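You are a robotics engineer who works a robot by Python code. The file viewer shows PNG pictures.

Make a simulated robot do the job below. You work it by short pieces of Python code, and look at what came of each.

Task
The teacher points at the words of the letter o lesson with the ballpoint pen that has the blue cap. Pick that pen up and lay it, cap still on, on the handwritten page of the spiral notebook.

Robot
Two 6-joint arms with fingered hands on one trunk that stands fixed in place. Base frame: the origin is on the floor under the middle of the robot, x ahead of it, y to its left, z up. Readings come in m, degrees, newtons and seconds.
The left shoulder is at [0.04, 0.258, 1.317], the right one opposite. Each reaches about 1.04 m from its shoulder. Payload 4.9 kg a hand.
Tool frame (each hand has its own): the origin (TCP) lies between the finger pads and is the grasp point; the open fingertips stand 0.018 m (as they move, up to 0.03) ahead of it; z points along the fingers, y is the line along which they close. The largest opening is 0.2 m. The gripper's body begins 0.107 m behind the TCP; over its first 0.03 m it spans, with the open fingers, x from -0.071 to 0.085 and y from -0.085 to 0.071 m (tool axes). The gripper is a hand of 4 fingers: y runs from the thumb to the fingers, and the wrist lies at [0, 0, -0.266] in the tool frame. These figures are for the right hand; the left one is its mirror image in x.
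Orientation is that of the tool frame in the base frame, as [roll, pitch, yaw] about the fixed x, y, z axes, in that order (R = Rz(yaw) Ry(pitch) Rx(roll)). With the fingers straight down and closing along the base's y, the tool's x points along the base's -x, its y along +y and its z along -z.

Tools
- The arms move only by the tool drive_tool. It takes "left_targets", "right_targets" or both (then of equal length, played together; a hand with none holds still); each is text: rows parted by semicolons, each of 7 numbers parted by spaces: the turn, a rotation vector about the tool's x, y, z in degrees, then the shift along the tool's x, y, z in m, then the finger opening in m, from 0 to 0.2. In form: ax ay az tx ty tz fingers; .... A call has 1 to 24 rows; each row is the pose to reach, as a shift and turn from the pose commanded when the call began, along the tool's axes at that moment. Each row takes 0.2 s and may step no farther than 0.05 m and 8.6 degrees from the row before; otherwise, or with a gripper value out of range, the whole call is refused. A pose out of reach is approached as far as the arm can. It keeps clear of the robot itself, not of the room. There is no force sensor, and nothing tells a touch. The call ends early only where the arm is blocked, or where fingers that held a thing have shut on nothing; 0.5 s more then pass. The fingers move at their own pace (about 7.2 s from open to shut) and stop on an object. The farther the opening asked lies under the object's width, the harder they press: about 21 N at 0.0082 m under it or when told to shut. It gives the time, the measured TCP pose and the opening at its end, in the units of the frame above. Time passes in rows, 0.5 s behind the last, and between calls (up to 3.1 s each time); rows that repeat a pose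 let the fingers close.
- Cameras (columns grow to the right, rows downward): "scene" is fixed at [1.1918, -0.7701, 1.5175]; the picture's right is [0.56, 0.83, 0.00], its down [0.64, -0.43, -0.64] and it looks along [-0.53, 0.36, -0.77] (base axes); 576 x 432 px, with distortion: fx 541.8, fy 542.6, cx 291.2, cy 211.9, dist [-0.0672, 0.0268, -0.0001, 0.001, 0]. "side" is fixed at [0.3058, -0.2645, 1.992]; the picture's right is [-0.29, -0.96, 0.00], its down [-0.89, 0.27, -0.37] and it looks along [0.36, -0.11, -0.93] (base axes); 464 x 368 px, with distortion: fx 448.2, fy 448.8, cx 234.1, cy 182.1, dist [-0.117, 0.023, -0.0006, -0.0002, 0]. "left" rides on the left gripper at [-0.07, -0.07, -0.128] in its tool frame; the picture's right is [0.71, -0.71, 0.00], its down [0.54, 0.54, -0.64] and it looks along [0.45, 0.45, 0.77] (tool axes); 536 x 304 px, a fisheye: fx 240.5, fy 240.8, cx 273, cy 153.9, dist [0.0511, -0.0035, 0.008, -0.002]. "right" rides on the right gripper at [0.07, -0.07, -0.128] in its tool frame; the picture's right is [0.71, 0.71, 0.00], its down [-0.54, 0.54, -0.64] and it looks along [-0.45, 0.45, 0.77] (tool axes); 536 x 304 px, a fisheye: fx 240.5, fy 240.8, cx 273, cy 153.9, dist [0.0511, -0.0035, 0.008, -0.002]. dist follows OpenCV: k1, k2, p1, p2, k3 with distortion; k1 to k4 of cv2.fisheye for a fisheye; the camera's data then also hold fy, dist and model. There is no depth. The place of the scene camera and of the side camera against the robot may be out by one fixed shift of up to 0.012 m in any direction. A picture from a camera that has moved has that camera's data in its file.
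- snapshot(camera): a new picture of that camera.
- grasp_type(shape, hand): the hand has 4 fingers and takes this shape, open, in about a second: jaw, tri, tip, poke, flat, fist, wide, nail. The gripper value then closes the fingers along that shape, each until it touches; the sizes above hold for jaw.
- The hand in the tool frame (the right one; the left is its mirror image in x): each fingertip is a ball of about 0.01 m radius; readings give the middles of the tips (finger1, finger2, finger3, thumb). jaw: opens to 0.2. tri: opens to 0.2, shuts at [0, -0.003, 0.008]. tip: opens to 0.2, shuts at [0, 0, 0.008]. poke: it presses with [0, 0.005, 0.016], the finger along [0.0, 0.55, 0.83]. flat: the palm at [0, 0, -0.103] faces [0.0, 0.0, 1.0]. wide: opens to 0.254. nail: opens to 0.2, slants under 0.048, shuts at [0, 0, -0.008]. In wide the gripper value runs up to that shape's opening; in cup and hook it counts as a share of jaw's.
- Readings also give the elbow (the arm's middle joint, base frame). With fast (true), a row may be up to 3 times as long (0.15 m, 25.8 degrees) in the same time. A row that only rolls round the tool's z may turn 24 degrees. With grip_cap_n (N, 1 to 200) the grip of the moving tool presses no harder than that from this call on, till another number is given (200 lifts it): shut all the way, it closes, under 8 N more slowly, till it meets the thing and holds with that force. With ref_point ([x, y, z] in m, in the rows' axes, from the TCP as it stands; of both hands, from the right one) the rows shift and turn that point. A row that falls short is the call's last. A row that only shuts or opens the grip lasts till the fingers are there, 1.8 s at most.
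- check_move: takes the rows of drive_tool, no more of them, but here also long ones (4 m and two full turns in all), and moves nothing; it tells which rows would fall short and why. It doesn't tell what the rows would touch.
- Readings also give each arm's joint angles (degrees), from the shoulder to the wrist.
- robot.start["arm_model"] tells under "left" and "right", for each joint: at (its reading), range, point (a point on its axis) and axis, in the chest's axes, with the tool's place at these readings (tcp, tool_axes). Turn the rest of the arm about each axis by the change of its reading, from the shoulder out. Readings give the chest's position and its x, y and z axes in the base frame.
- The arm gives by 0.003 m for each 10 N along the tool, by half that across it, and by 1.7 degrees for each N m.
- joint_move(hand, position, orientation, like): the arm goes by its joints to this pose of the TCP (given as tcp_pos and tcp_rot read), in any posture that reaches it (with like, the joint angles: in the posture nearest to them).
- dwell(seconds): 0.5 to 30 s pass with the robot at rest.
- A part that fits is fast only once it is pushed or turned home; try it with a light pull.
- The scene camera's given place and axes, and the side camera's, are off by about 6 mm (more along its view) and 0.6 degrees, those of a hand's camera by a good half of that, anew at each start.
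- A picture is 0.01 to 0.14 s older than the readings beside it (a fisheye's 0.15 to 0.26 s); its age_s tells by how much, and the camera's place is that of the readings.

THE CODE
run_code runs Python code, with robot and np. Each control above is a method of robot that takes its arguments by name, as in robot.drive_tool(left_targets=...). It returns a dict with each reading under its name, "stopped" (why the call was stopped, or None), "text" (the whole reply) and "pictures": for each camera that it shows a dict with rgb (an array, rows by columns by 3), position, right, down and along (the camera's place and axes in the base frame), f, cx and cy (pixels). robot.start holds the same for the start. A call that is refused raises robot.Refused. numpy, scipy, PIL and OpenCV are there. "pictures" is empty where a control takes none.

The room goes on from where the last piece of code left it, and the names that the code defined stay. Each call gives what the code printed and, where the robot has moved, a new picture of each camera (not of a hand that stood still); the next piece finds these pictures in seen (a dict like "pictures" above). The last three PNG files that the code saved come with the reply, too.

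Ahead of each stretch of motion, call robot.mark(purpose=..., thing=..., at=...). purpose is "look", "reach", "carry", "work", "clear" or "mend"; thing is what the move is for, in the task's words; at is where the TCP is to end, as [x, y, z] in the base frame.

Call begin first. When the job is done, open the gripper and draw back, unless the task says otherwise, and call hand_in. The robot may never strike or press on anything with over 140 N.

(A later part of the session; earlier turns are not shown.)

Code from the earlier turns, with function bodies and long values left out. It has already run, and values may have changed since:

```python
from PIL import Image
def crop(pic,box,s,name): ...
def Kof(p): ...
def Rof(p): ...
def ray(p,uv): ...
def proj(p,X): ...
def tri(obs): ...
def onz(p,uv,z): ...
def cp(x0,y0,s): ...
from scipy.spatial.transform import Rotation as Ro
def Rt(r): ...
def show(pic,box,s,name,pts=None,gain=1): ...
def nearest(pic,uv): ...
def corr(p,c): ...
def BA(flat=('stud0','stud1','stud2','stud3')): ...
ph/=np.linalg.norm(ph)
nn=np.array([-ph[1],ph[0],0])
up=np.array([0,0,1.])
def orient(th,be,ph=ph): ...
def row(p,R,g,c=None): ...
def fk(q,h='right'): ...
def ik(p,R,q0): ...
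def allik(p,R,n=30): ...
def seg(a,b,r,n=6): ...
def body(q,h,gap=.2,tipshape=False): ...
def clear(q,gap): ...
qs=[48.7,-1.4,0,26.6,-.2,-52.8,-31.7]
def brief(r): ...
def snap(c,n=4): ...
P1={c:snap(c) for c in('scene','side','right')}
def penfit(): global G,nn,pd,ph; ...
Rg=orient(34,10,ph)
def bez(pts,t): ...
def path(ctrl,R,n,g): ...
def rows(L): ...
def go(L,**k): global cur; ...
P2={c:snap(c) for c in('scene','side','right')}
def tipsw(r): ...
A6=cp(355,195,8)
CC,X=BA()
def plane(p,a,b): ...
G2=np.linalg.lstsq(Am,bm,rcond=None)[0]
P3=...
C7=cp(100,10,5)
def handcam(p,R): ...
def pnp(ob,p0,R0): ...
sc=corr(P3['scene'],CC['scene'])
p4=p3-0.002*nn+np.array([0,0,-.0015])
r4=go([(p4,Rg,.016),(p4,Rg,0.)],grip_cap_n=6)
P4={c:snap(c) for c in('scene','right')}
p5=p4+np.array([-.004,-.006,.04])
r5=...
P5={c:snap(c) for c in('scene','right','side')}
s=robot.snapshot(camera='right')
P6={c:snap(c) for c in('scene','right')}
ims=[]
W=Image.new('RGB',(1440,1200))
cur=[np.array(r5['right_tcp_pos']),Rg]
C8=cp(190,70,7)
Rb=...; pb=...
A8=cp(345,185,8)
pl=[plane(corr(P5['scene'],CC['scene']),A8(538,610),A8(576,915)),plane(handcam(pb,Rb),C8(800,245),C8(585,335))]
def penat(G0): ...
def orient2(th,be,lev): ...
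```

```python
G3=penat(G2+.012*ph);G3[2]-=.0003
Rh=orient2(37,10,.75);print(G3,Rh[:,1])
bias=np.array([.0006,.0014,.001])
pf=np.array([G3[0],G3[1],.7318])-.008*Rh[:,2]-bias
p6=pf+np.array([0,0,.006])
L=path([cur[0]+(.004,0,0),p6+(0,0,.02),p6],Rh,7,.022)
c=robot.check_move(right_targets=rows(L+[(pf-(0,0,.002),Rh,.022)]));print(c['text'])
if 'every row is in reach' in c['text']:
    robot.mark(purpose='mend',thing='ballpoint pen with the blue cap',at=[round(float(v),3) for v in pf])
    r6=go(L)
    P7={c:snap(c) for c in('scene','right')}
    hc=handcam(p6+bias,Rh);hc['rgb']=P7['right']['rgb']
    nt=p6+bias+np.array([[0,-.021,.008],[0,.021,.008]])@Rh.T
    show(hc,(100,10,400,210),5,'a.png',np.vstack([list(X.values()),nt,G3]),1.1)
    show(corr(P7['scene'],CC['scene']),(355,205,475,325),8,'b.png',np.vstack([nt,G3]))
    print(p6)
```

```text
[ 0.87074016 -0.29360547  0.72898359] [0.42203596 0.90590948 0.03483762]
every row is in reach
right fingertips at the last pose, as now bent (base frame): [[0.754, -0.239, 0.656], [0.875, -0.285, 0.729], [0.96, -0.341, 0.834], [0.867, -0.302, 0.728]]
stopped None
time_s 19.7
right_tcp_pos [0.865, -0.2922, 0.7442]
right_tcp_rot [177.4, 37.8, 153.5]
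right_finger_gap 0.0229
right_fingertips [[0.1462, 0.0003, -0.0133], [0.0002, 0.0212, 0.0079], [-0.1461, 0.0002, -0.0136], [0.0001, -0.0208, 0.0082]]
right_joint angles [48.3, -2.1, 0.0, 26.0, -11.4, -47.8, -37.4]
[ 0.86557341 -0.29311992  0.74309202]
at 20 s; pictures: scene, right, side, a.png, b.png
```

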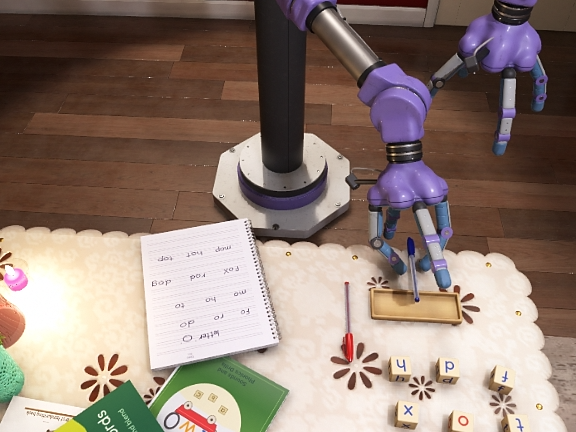

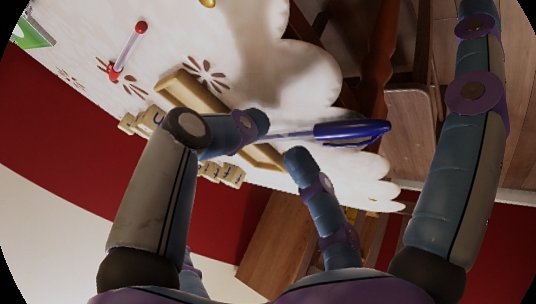

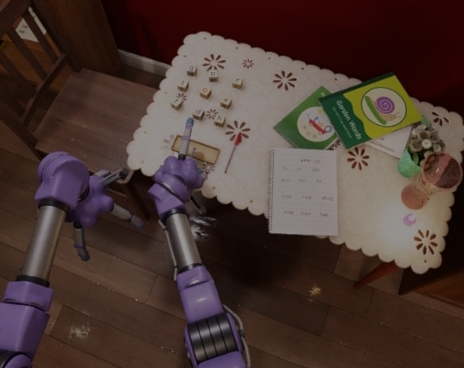

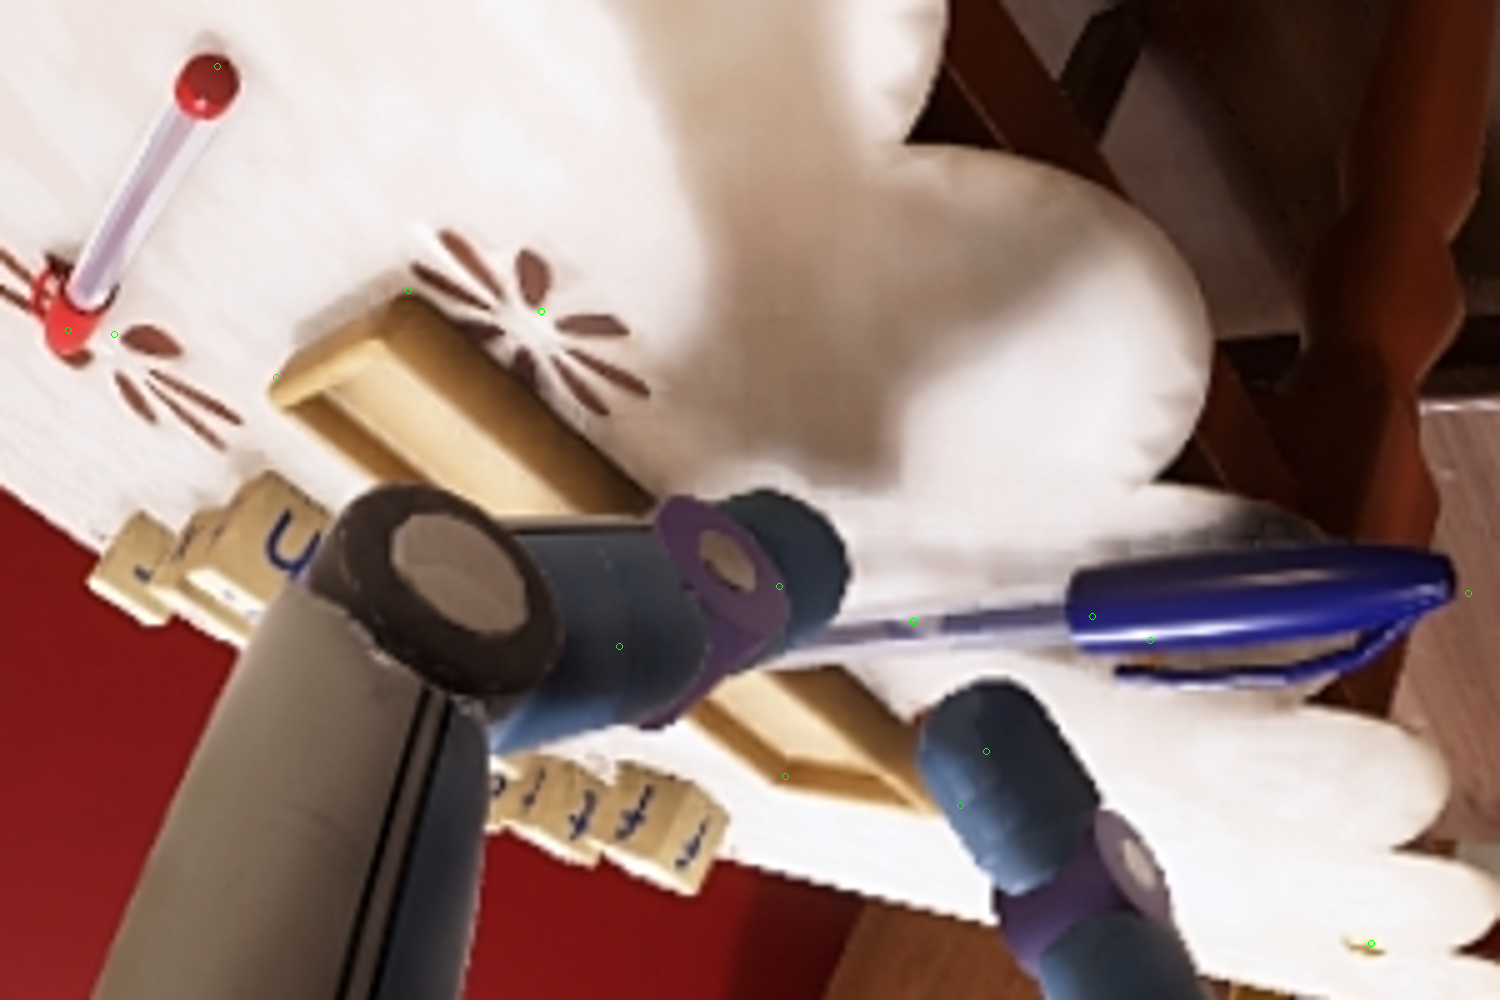

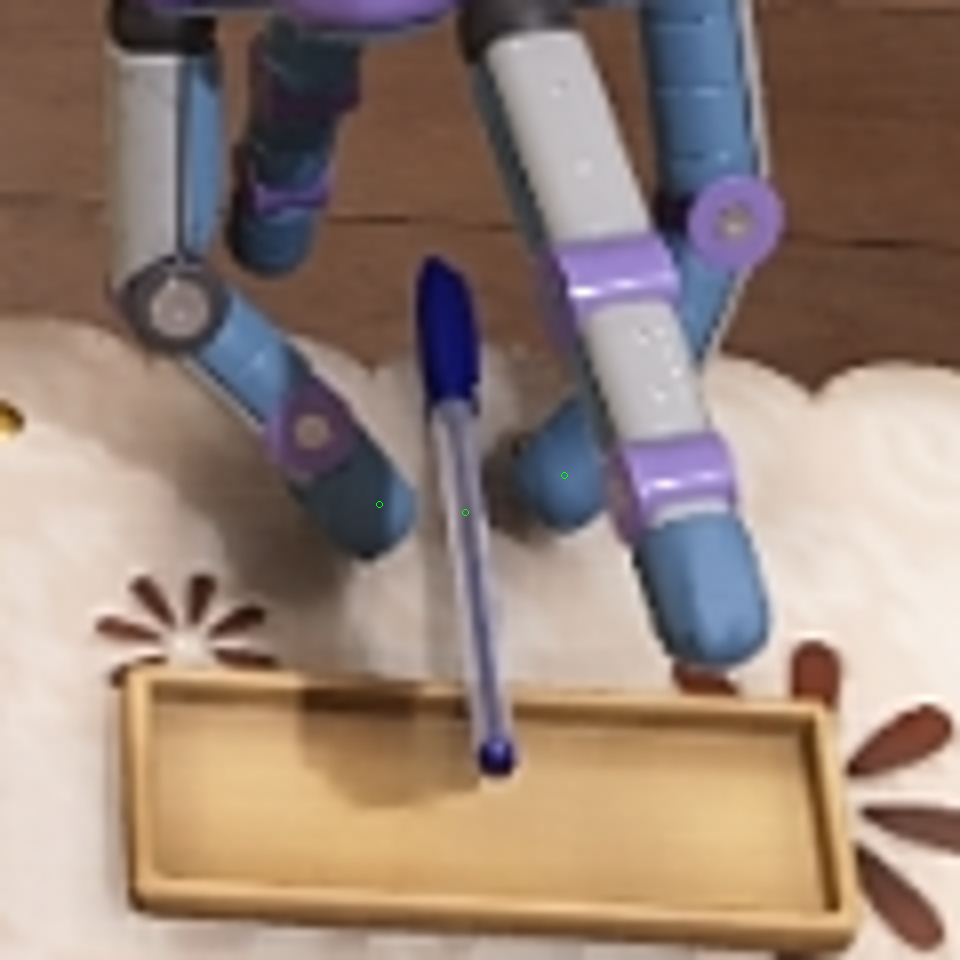

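```python
R6=Rt(r6['right_tcp_rot']);print(Ro.from_matrix(R6@Rh.T).as_rotvec(degrees=True))
ob={'redtail':(207,86),'redtip':(62,350),'flower2':(531,325),'stud3':(1364,946),'trayC':(780,786),'trayD':(270,395),'trayA':(402,300)}
pc,Rc=pnp({k:C7(*v) for k,v in ob.items()},p6+bias,R6)
hc=handcam(pc,Rc)
print('thumb',tri([(hc,C7(770,568)),(sc,A6(370,508+80))]),'f2',tri([(hc,C7(990,748)),(sc,A6(562,480+80))]))
print('nominal',pc+Rc@np.array([0,-.021,.008]),pc+Rc@np.array([0,.021,.008]))
print('read',tipsw(r6)[[3,1]], fk(r6['right_joint angles'])[0],p6)
pl=[plane(sc,A6(453,410+80),A6(496,755+80)),plane(hc,C7(1065,614),C7(830,637))]
G4=penat(G3);print(G4,Rc.T@(G4-pc))
show(P7['scene'],(385,245,440,285),20,'b.png',None,1.3)
```

```text
[0.16492678 0.21782469 0.08307991]
d [-0.0016  0.0005 -0.0013] [ 0.21  0.05 -0.18] 1.9190501687592325
thumb (array([ 0.8601, -0.3139,  0.7342]), [0.0005, 0.0005]) f2 (array([ 0.879 , -0.2739,  0.736 ]), [0.0004, 0.0004])
nominal [ 0.86016782 -0.31205559  0.73562181] [ 0.87796217 -0.27404624  0.73724982]
read [[ 0.86083461 -0.31292557  0.73692056]
 [ 0.87826941 -0.27475094  0.73860151]] [ 0.86556965 -0.29346128  0.74381784] [ 0.86557341 -0.29311992  0.74309202]
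[ 0.87084812 -0.29347103  0.72860852] [0.00337232 0.00007187 0.01529691]
at 20 s; pictures: b.png
```

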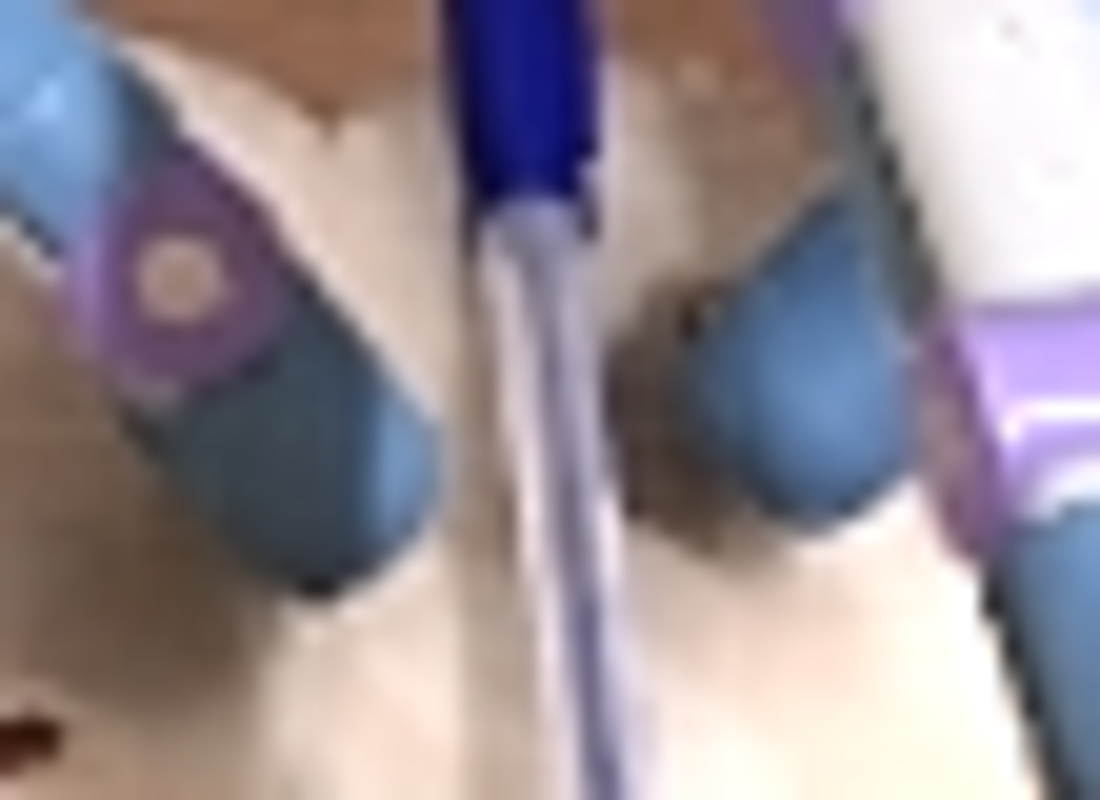

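```python
p7=p6+np.array([0,0,-.004])+.0007*nn+.001*ph
robot.mark(purpose='mend',thing='ballpoint pen with the blue cap',at=[round(float(v),3) for v in p7])
r7=go([((p6+p7)/2,Rh,.019),(p7,Rh,.015),(p7,Rh,0.)],grip_cap_n=6)
P8={c:snap(c) for c in('scene','right')}
show(P8['right'],(190,70,400,210),7,'a.png',None,1.1)
show(P8['scene'],(365,225,455,315),11,'b.png',None,1.2)
```

```text
stopped None
time_s 21.7
right_tcp_pos [0.8652, -0.2945, 0.7395]
right_tcp_rot [177.4, 37.7, 153.6]
right_finger_gap 0.0046
right_fingertips [[0.1357, -0.0001, -0.0045], [-0.0001, 0.0105, 0.0071], [-0.1367, -0.0001, -0.0063], [0.0002, -0.0115, 0.0073]]
right_joint angles [49.8, -2.0, 0.0, 22.4, -12.9, -45.7, -36.7]
at 22 s; pictures: scene, right, side, a.png, b.png
```

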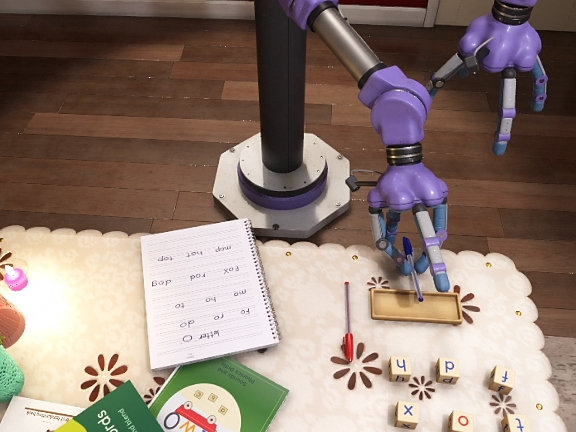

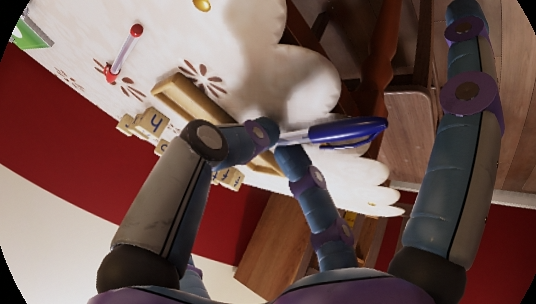

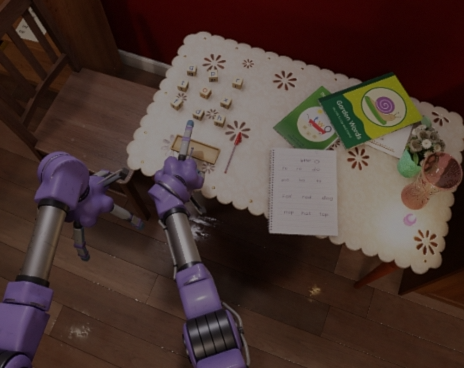

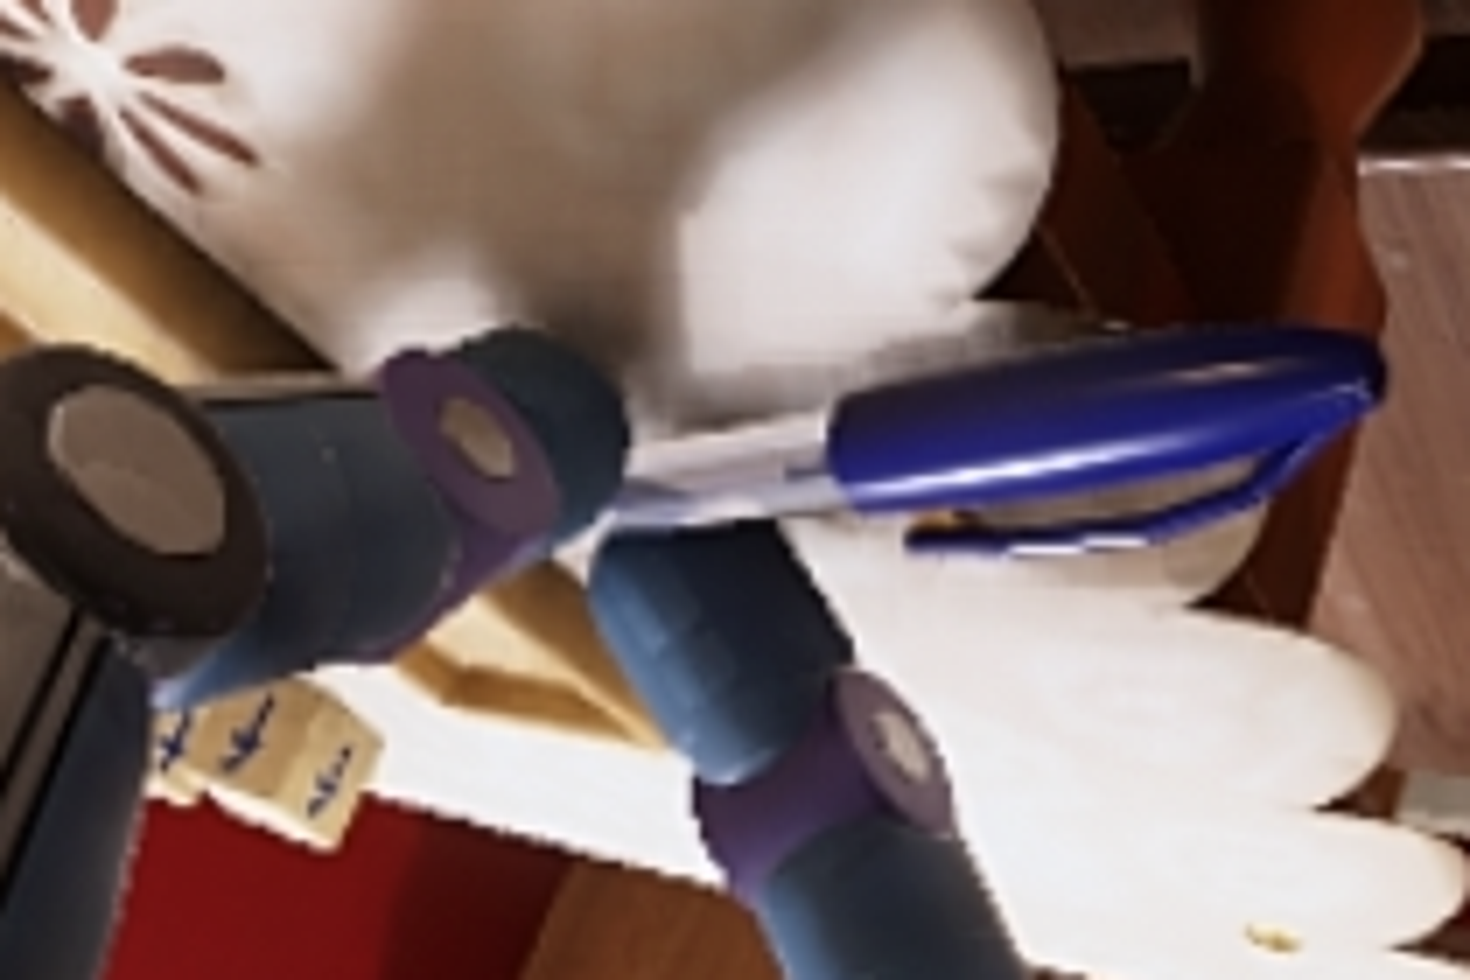

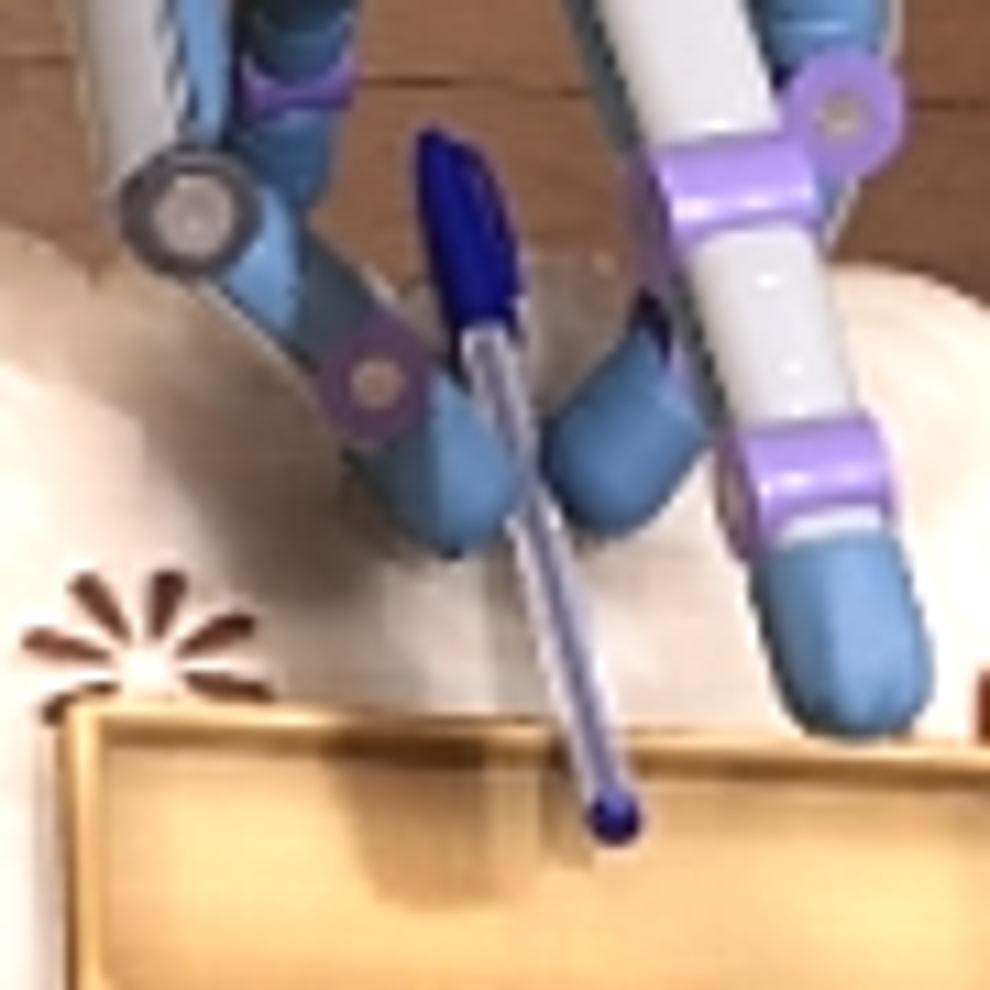

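```python
ds=[(0,0,.003),(0,0,.009),(-.0005,-.001,.017),(-.002,-.003,.025),(-.004,-.007,.033),(-.006,-.012,.04)]
robot.mark(purpose='carry',thing='ballpoint pen with the blue cap',at=[round(float(v),3) for v in p7+ds[-1]])
r8=go([(p7+np.array(d),Rh,0.) for d in ds])
P9={c:snap(c) for c in('scene','right','side')}
show(P9['right'],(190,70,400,210),7,'a.png',None,1.1)
show(P9['scene'],(355,205,455,305),10,'b.png')
show(P9['side'],(130,100,250,220),8,'c.png',None,1.6)
```

```text
stopped None
time_s 23.3
right_tcp_pos [0.8604, -0.3055, 0.7805]
right_tcp_rot [177.4, 37.7, 153.6]
right_finger_gap 0.0037
right_fingertips [[0.1307, -0.0002, -0.0024], [0.0001, 0.0126, 0.008], [-0.1313, -0.0009, -0.0015], [0.0006, -0.0122, 0.008]]
right_joint angles [42.9, -1.3, 0.0, 40.8, -3.9, -58.0, -40.3]
at 23 s; pictures: scene, right, side, a.png, b.png, c.png
```

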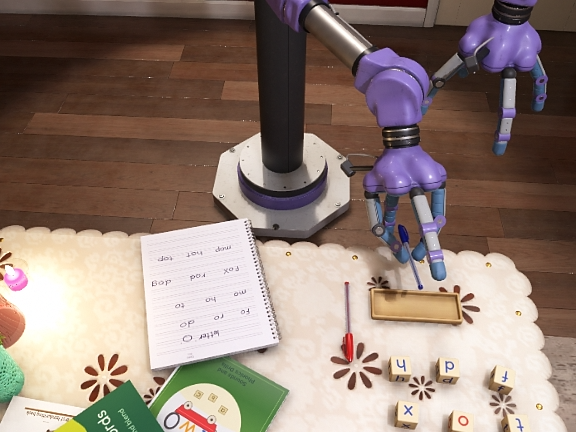

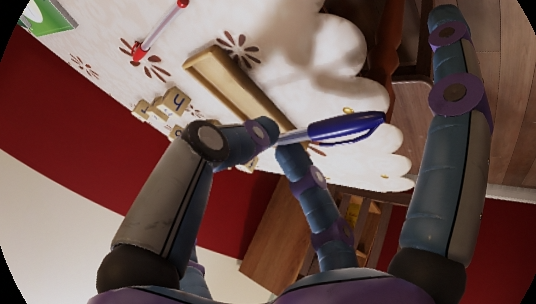

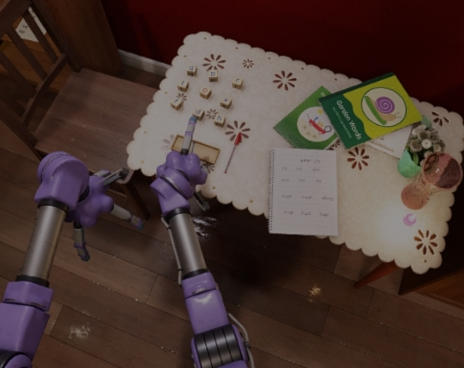

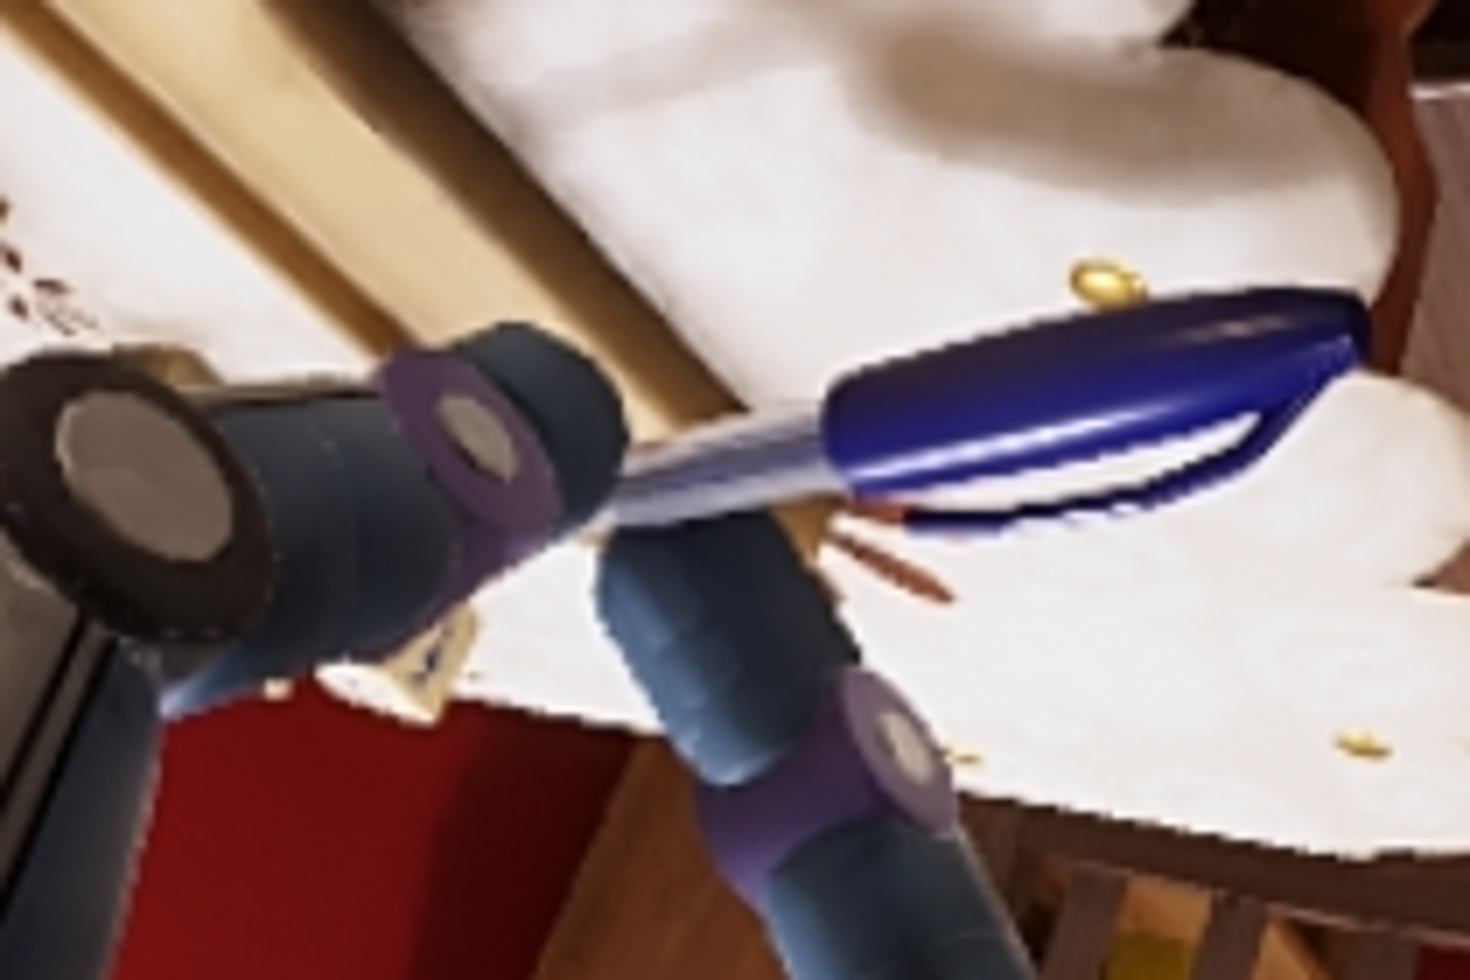

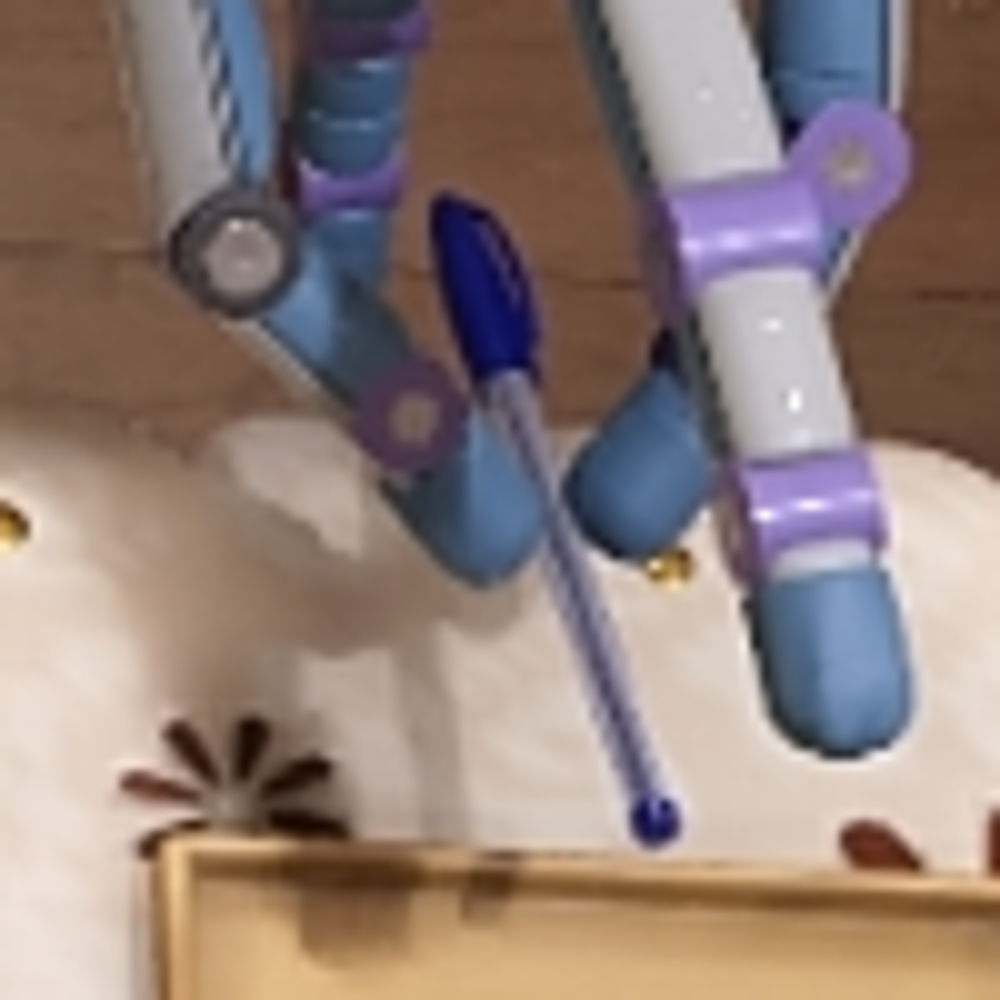

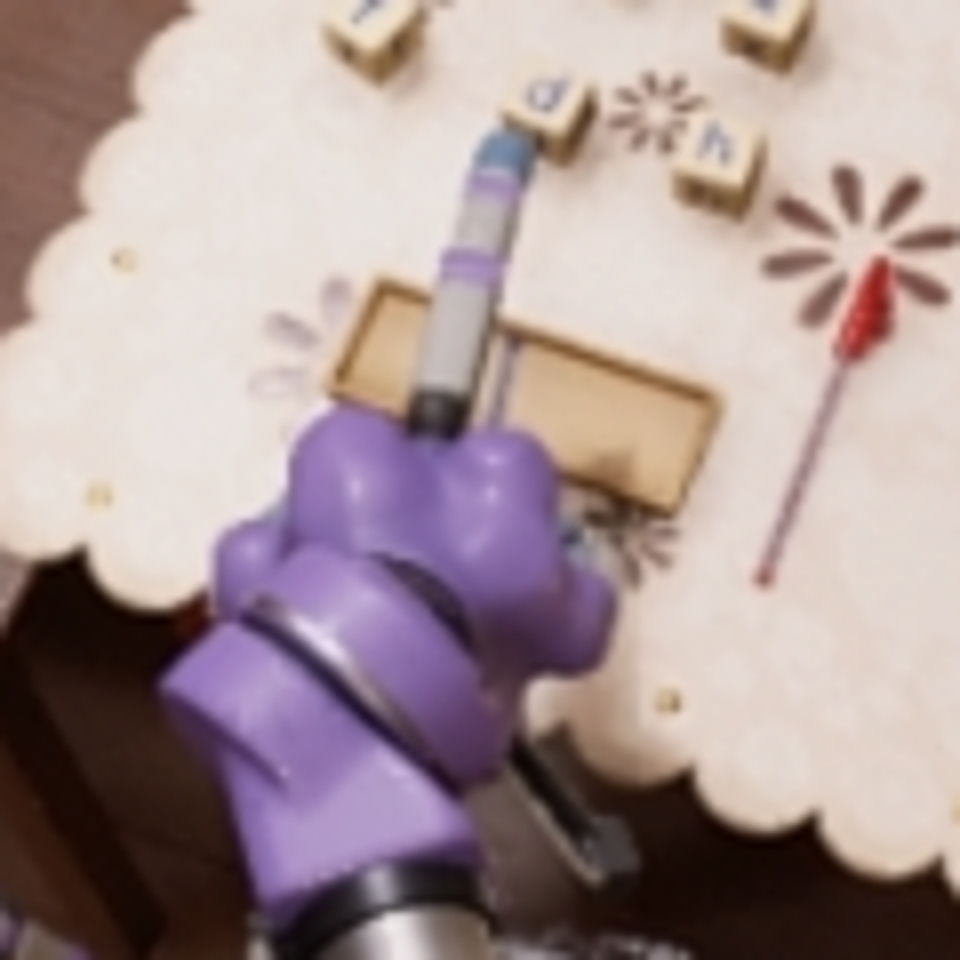

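```python
dR=Rc@Rh.T;dp=pc-p6   # real pose against the commanded one
pa=cur[0]+dp;Ra=dR@cur[1];hc=handcam(pa,Ra);A9=cp(355,205,10);sd=corr(P9['side'],CC['side']);B9=cp(130,100,8)
ct=tri([(hc,C8(1364,322)),(sc,A9(447,200))]);cb=tri([(hc,C8(838,436)),(sc,A9(505,378))]);tl=tri([(sc,A9(656,820)),(sd,B9(515,332))])
print(ct,cb,tl)
pen_t=(np.array([ct[0],cb[0],tl[0]])-pa)@Ra;print(pen_t,np.linalg.norm(pen_t[0]-pen_t[2]))
at=pen_t[2]-pen_t[0];at/=np.linalg.norm(at);print(at,Ra@at)
K=['nb1','nb2','nb3','nb4','O','rod','ho'];N=np.array([X[k] for k in K]);w=np.array([1,1,.7,1,2,2,2.])
co=np.linalg.lstsq(np.c_[N[:,:2],np.ones(7)]*w[:,None],N[:,2]*w,rcond=None)[0];print(co,np.c_[N[:,:2],np.ones(7)]@co-N[:,2])
pz=lambda p:co[0]*p[0]+co[1]*p[1]+co[2]
e1=X['nb2']-X['nb1'];e1[2]=0;Wd=np.linalg.norm(e1);e1/=Wd;e2=np.array([e1[1],-e1[0],0]);print(Wd,e2)
def nbc(p): return np.array([(p-X['nb1'])@e1,(p-X['nb1'])@e2,p[2]-pz(p)])
npg=np.array([-co[0],-co[1],1]);npg/=np.linalg.norm(npg)
def placeR(az):
    a=np.array([np.cos(np.radians(az)),np.sin(np.radians(az)),0]);a-=npg*(a@npg);a/=np.linalg.norm(a)
    a=a-.01*npg;a/=np.linalg.norm(a);b=np.cross(npg,a);b/=np.linalg.norm(b)
    bt=np.array([0,1.,0]);bt-=at*(at@bt);bt/=np.linalg.norm(bt)
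    return np.array([a,b,np.cross(a,b)]).T@np.array([at,bt,np.cross(at,bt)])
Rp=placeR(-26);print(Ro.from_matrix(Rp).as_euler('xyz',degrees=True))
Mp=X['nb1']+e1*.098+e2*.085;Mp[2]=pz(Mp)+.035
p9=Mp-.008*Rp[:,2]-dp;R9=dR.T@Rp
L=path([cur[0]+(-.02,-.03,.07),p9+(.0,.05,.14),p9+(-.005,0,.11),p9],R9,20,0.)
fin=np.array([a[:3] for a in seg((.055,0,-.113),(.131,0,-.002),0,3)])
for a,b,_ in L: print(a.round(3),nbc(a+dp+dR@b@fin[2]).round(3),nbc(a+dp+dR@b@fin[1]).round(3))
print([nbc(p9+dp+Rp@t).round(3) for t in pen_t])
print(robot.check_move(right_targets=rows(L))['text'])
```

```text
(array([ 0.7971, -0.2667,  0.7575]), [0.0003, 0.0003]) (array([ 0.8374, -0.2915,  0.7663]), [0.0011, 0.0011]) (array([ 0.9245, -0.3386,  0.7814]), [0.0002, 0.0002])
[[ 0.07031582  0.00573697 -0.02716201]
 [ 0.02761034  0.00070857 -0.00553963]
 [-0.05997368 -0.0044288   0.04278714]] 0.14822813498118365
[-0.87897956 -0.06858194  0.47190195] [ 0.85948595 -0.48506311  0.16123795]
[ 0.03016138 -0.03746617  0.68757311] [ 0.00045689  0.00097233  0.00183898  0.00146331 -0.00011609 -0.00010669 -0.00072563]
0.20132757633154746 [ 0.93965178 -0.34213234  0.        ]
[-178.49739447   30.05606602  158.68405238]
[ 0.858 -0.31   0.787] [ 0.454  0.074 -0.012] [0.452 0.07  0.056]
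[ 0.852 -0.317  0.797] [ 0.445  0.07  -0.002] [0.443 0.067 0.066]
[ 0.843 -0.329  0.808] [0.43  0.065 0.01 ] [0.428 0.062 0.077]
[ 0.83  -0.344  0.82 ] [0.411 0.058 0.022] [0.409 0.055 0.089]
[ 0.813 -0.364  0.831] [0.386 0.049 0.035] [0.384 0.046 0.102]
[ 0.794 -0.388  0.843] [0.356 0.038 0.047] [0.355 0.036 0.114]
[ 0.772 -0.414  0.853] [0.324 0.026 0.057] [0.323 0.025 0.125]
[ 0.75  -0.442  0.862] [0.29  0.014 0.067] [0.289 0.014 0.134]
[ 0.729 -0.469  0.868] [0.256 0.003 0.073] [0.255 0.003 0.141]
[ 0.709 -0.496  0.872] [ 0.223 -0.007  0.077] [ 0.223 -0.007  0.144]
[ 0.691 -0.52   0.872] [ 0.194 -0.016  0.078] [ 0.193 -0.015  0.145]
[ 0.677 -0.542  0.869] [ 0.168 -0.023  0.075] [ 0.168 -0.022  0.143]
[ 0.665 -0.559  0.862] [ 0.147 -0.028  0.07 ] [ 0.147 -0.026  0.137]
[ 0.657 -0.573  0.853] [ 0.131 -0.032  0.061] [ 0.131 -0.029  0.128]
[ 0.652 -0.584  0.841] [ 0.119 -0.034  0.05 ] [ 0.119 -0.03   0.117]
[ 0.649 -0.591  0.828] [ 0.11  -0.034  0.037] [ 0.111 -0.031  0.104]
[ 0.648 -0.595  0.813] [ 0.105 -0.034  0.022] [ 0.106 -0.03   0.089]
[ 0.648 -0.598  0.798] [ 0.103 -0.034  0.008] [ 0.104 -0.029  0.075]
[ 0.648 -0.599  0.784] [ 0.101 -0.034 -0.005] [ 0.103 -0.029  0.062]
[ 0.649 -0.599  0.772] [ 0.101 -0.033 -0.017] [ 0.102 -0.028  0.05 ]
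[array([0.106, 0.007, 0.034]), array([0.1  , 0.054, 0.034]), array([0.091, 0.154, 0.032])]
every row is in reach
right fingertips at the last pose, as now bent (base frame): [[0.543, -0.559, 0.708], [0.658, -0.59, 0.765], [0.754, -0.64, 0.84], [0.649, -0.613, 0.766]]
at 23 s; pictures: scene, side
```

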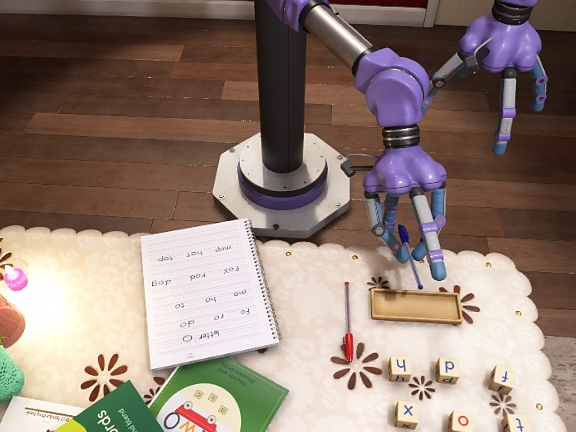

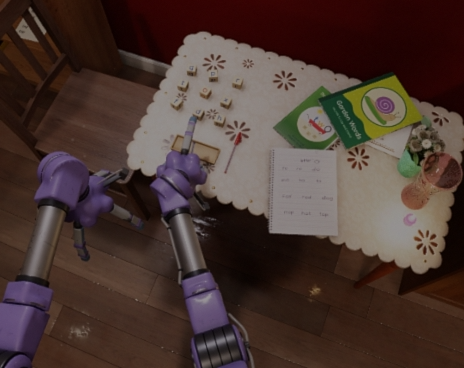

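```python
Mp=X['nb1']+e1*.098+e2*.089;Mp[2]=pz(Mp)+.032
p9=Mp-.008*Rp[:,2]-dp
L=path([cur[0]+(-.02,-.03,.055),p9+(.0,.05,.105),p9+(-.008,0,.085),p9],R9,19,0.)
robot.mark(purpose='carry',thing='ballpoint pen with the blue cap',at=[round(float(v),3) for v in p9])
r9=go(L)
P10={c:snap(c) for c in('scene','right','side')}
hc=handcam(p9+dp,Rp);hc['rgb']=P10['right']['rgb']
edge=np.array([X['nb1']*(1-t)+X['nb2']*t for t in np.linspace(0,1,11)])
pts=np.vstack([list(X.values()),edge,p9+dp+pen_t@Rp.T,p9+dp+fin@Rp.T])
show(hc,(0,0,536,304),3,'a.png',pts,1.1)
show(corr(P10['scene'],CC['scene']),(130,190,300,380),6,'b.png',pts)
show(corr(P10['side'],CC['side']),(250,130,370,270),7,'c.png',pts,1.6)
```

```text
stopped None
time_s 27.7
right_tcp_pos [0.6532, -0.6002, 0.7697]
right_tcp_rot [-178.3, 30.2, 159.1]
right_finger_gap 0.0004
right_fingertips [[0.1307, -0.0002, -0.0024], [-0.0001, 0.0081, 0.0067], [-0.1313, -0.0009, -0.0015], [-0.0004, -0.0076, 0.0065]]
right_joint angles [13.0, 34.4, 0.0, 74.8, 44.6, -72.3, -54.8]
at 28 s; pictures: scene, right, side, a.png, b.png, c.png
```

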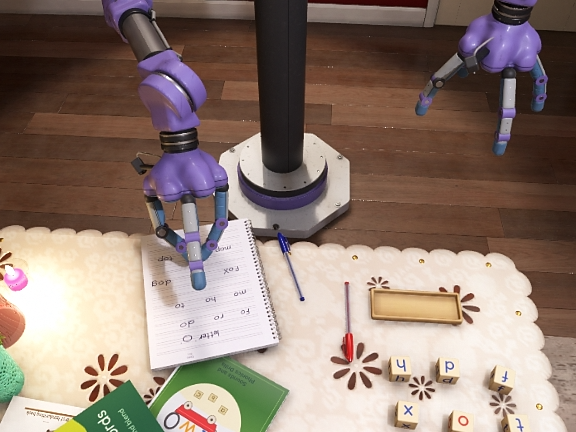

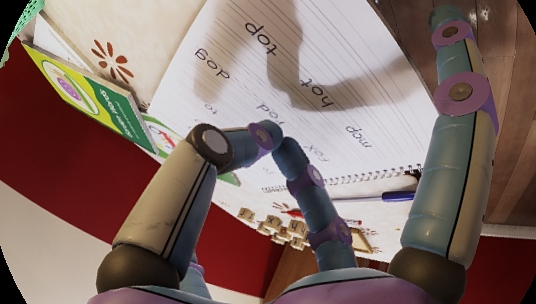

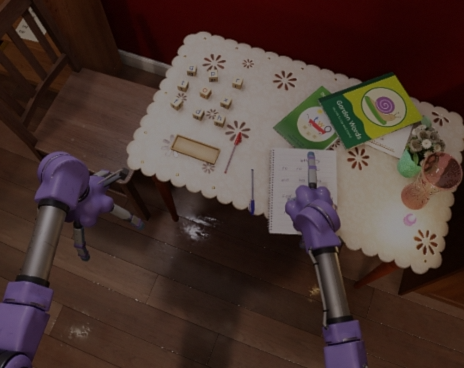

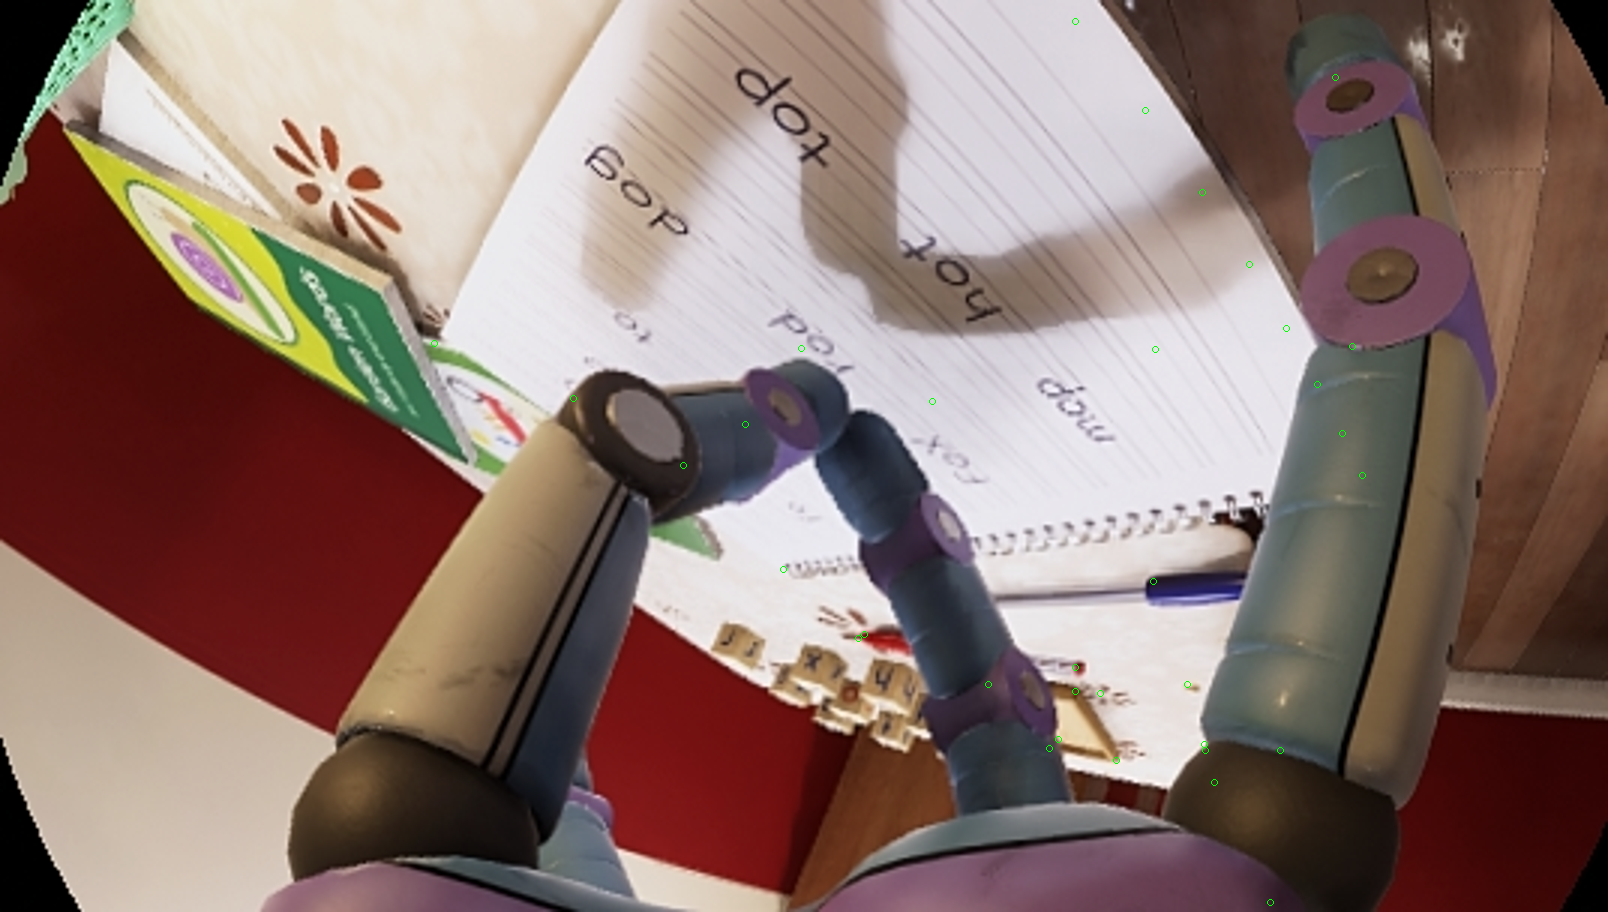

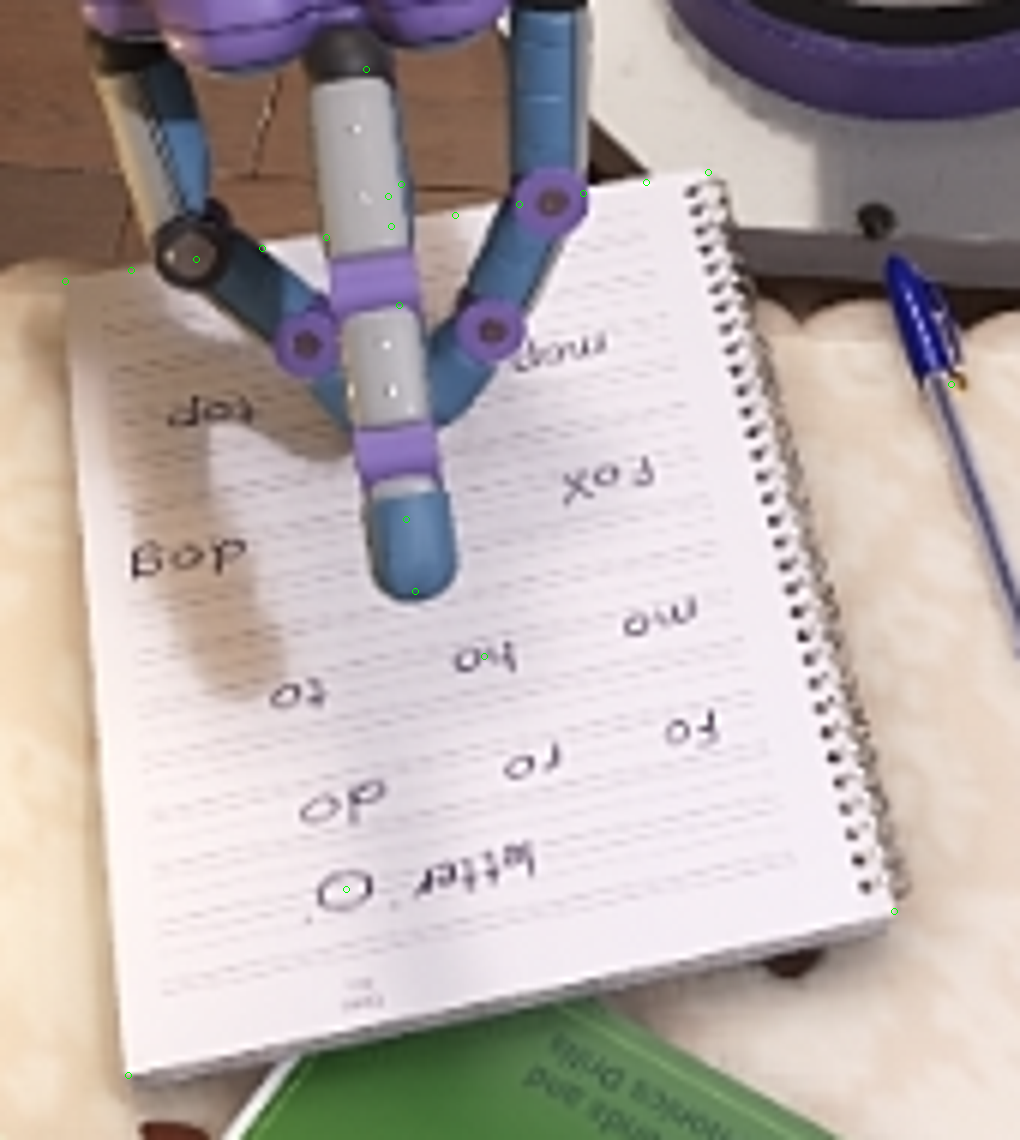

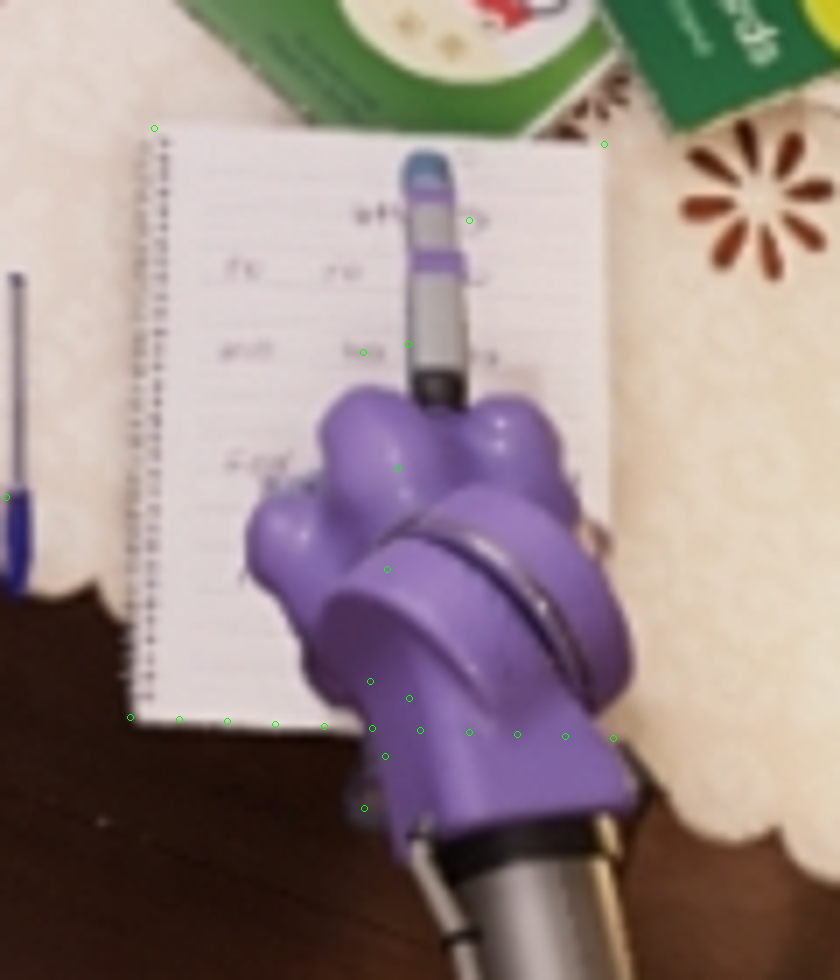

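```python
show(P10['scene'],(245,215,345,315),10,'a.png')
show(P10['side'],(215,150,295,230),12,'b.png',None,1.6)
a=P10['scene']['rgb'].astype(float);b=P1['scene']['rgb'].astype(float);a*=b[330:].mean()/a[330:].mean()
Image.fromarray(np.clip(np.abs(a-b)*4,0,255).astype('uint8')).resize((1152,864)).save('c.png')
```

```text
at 28 s; pictures: a.png, b.png, c.png
```

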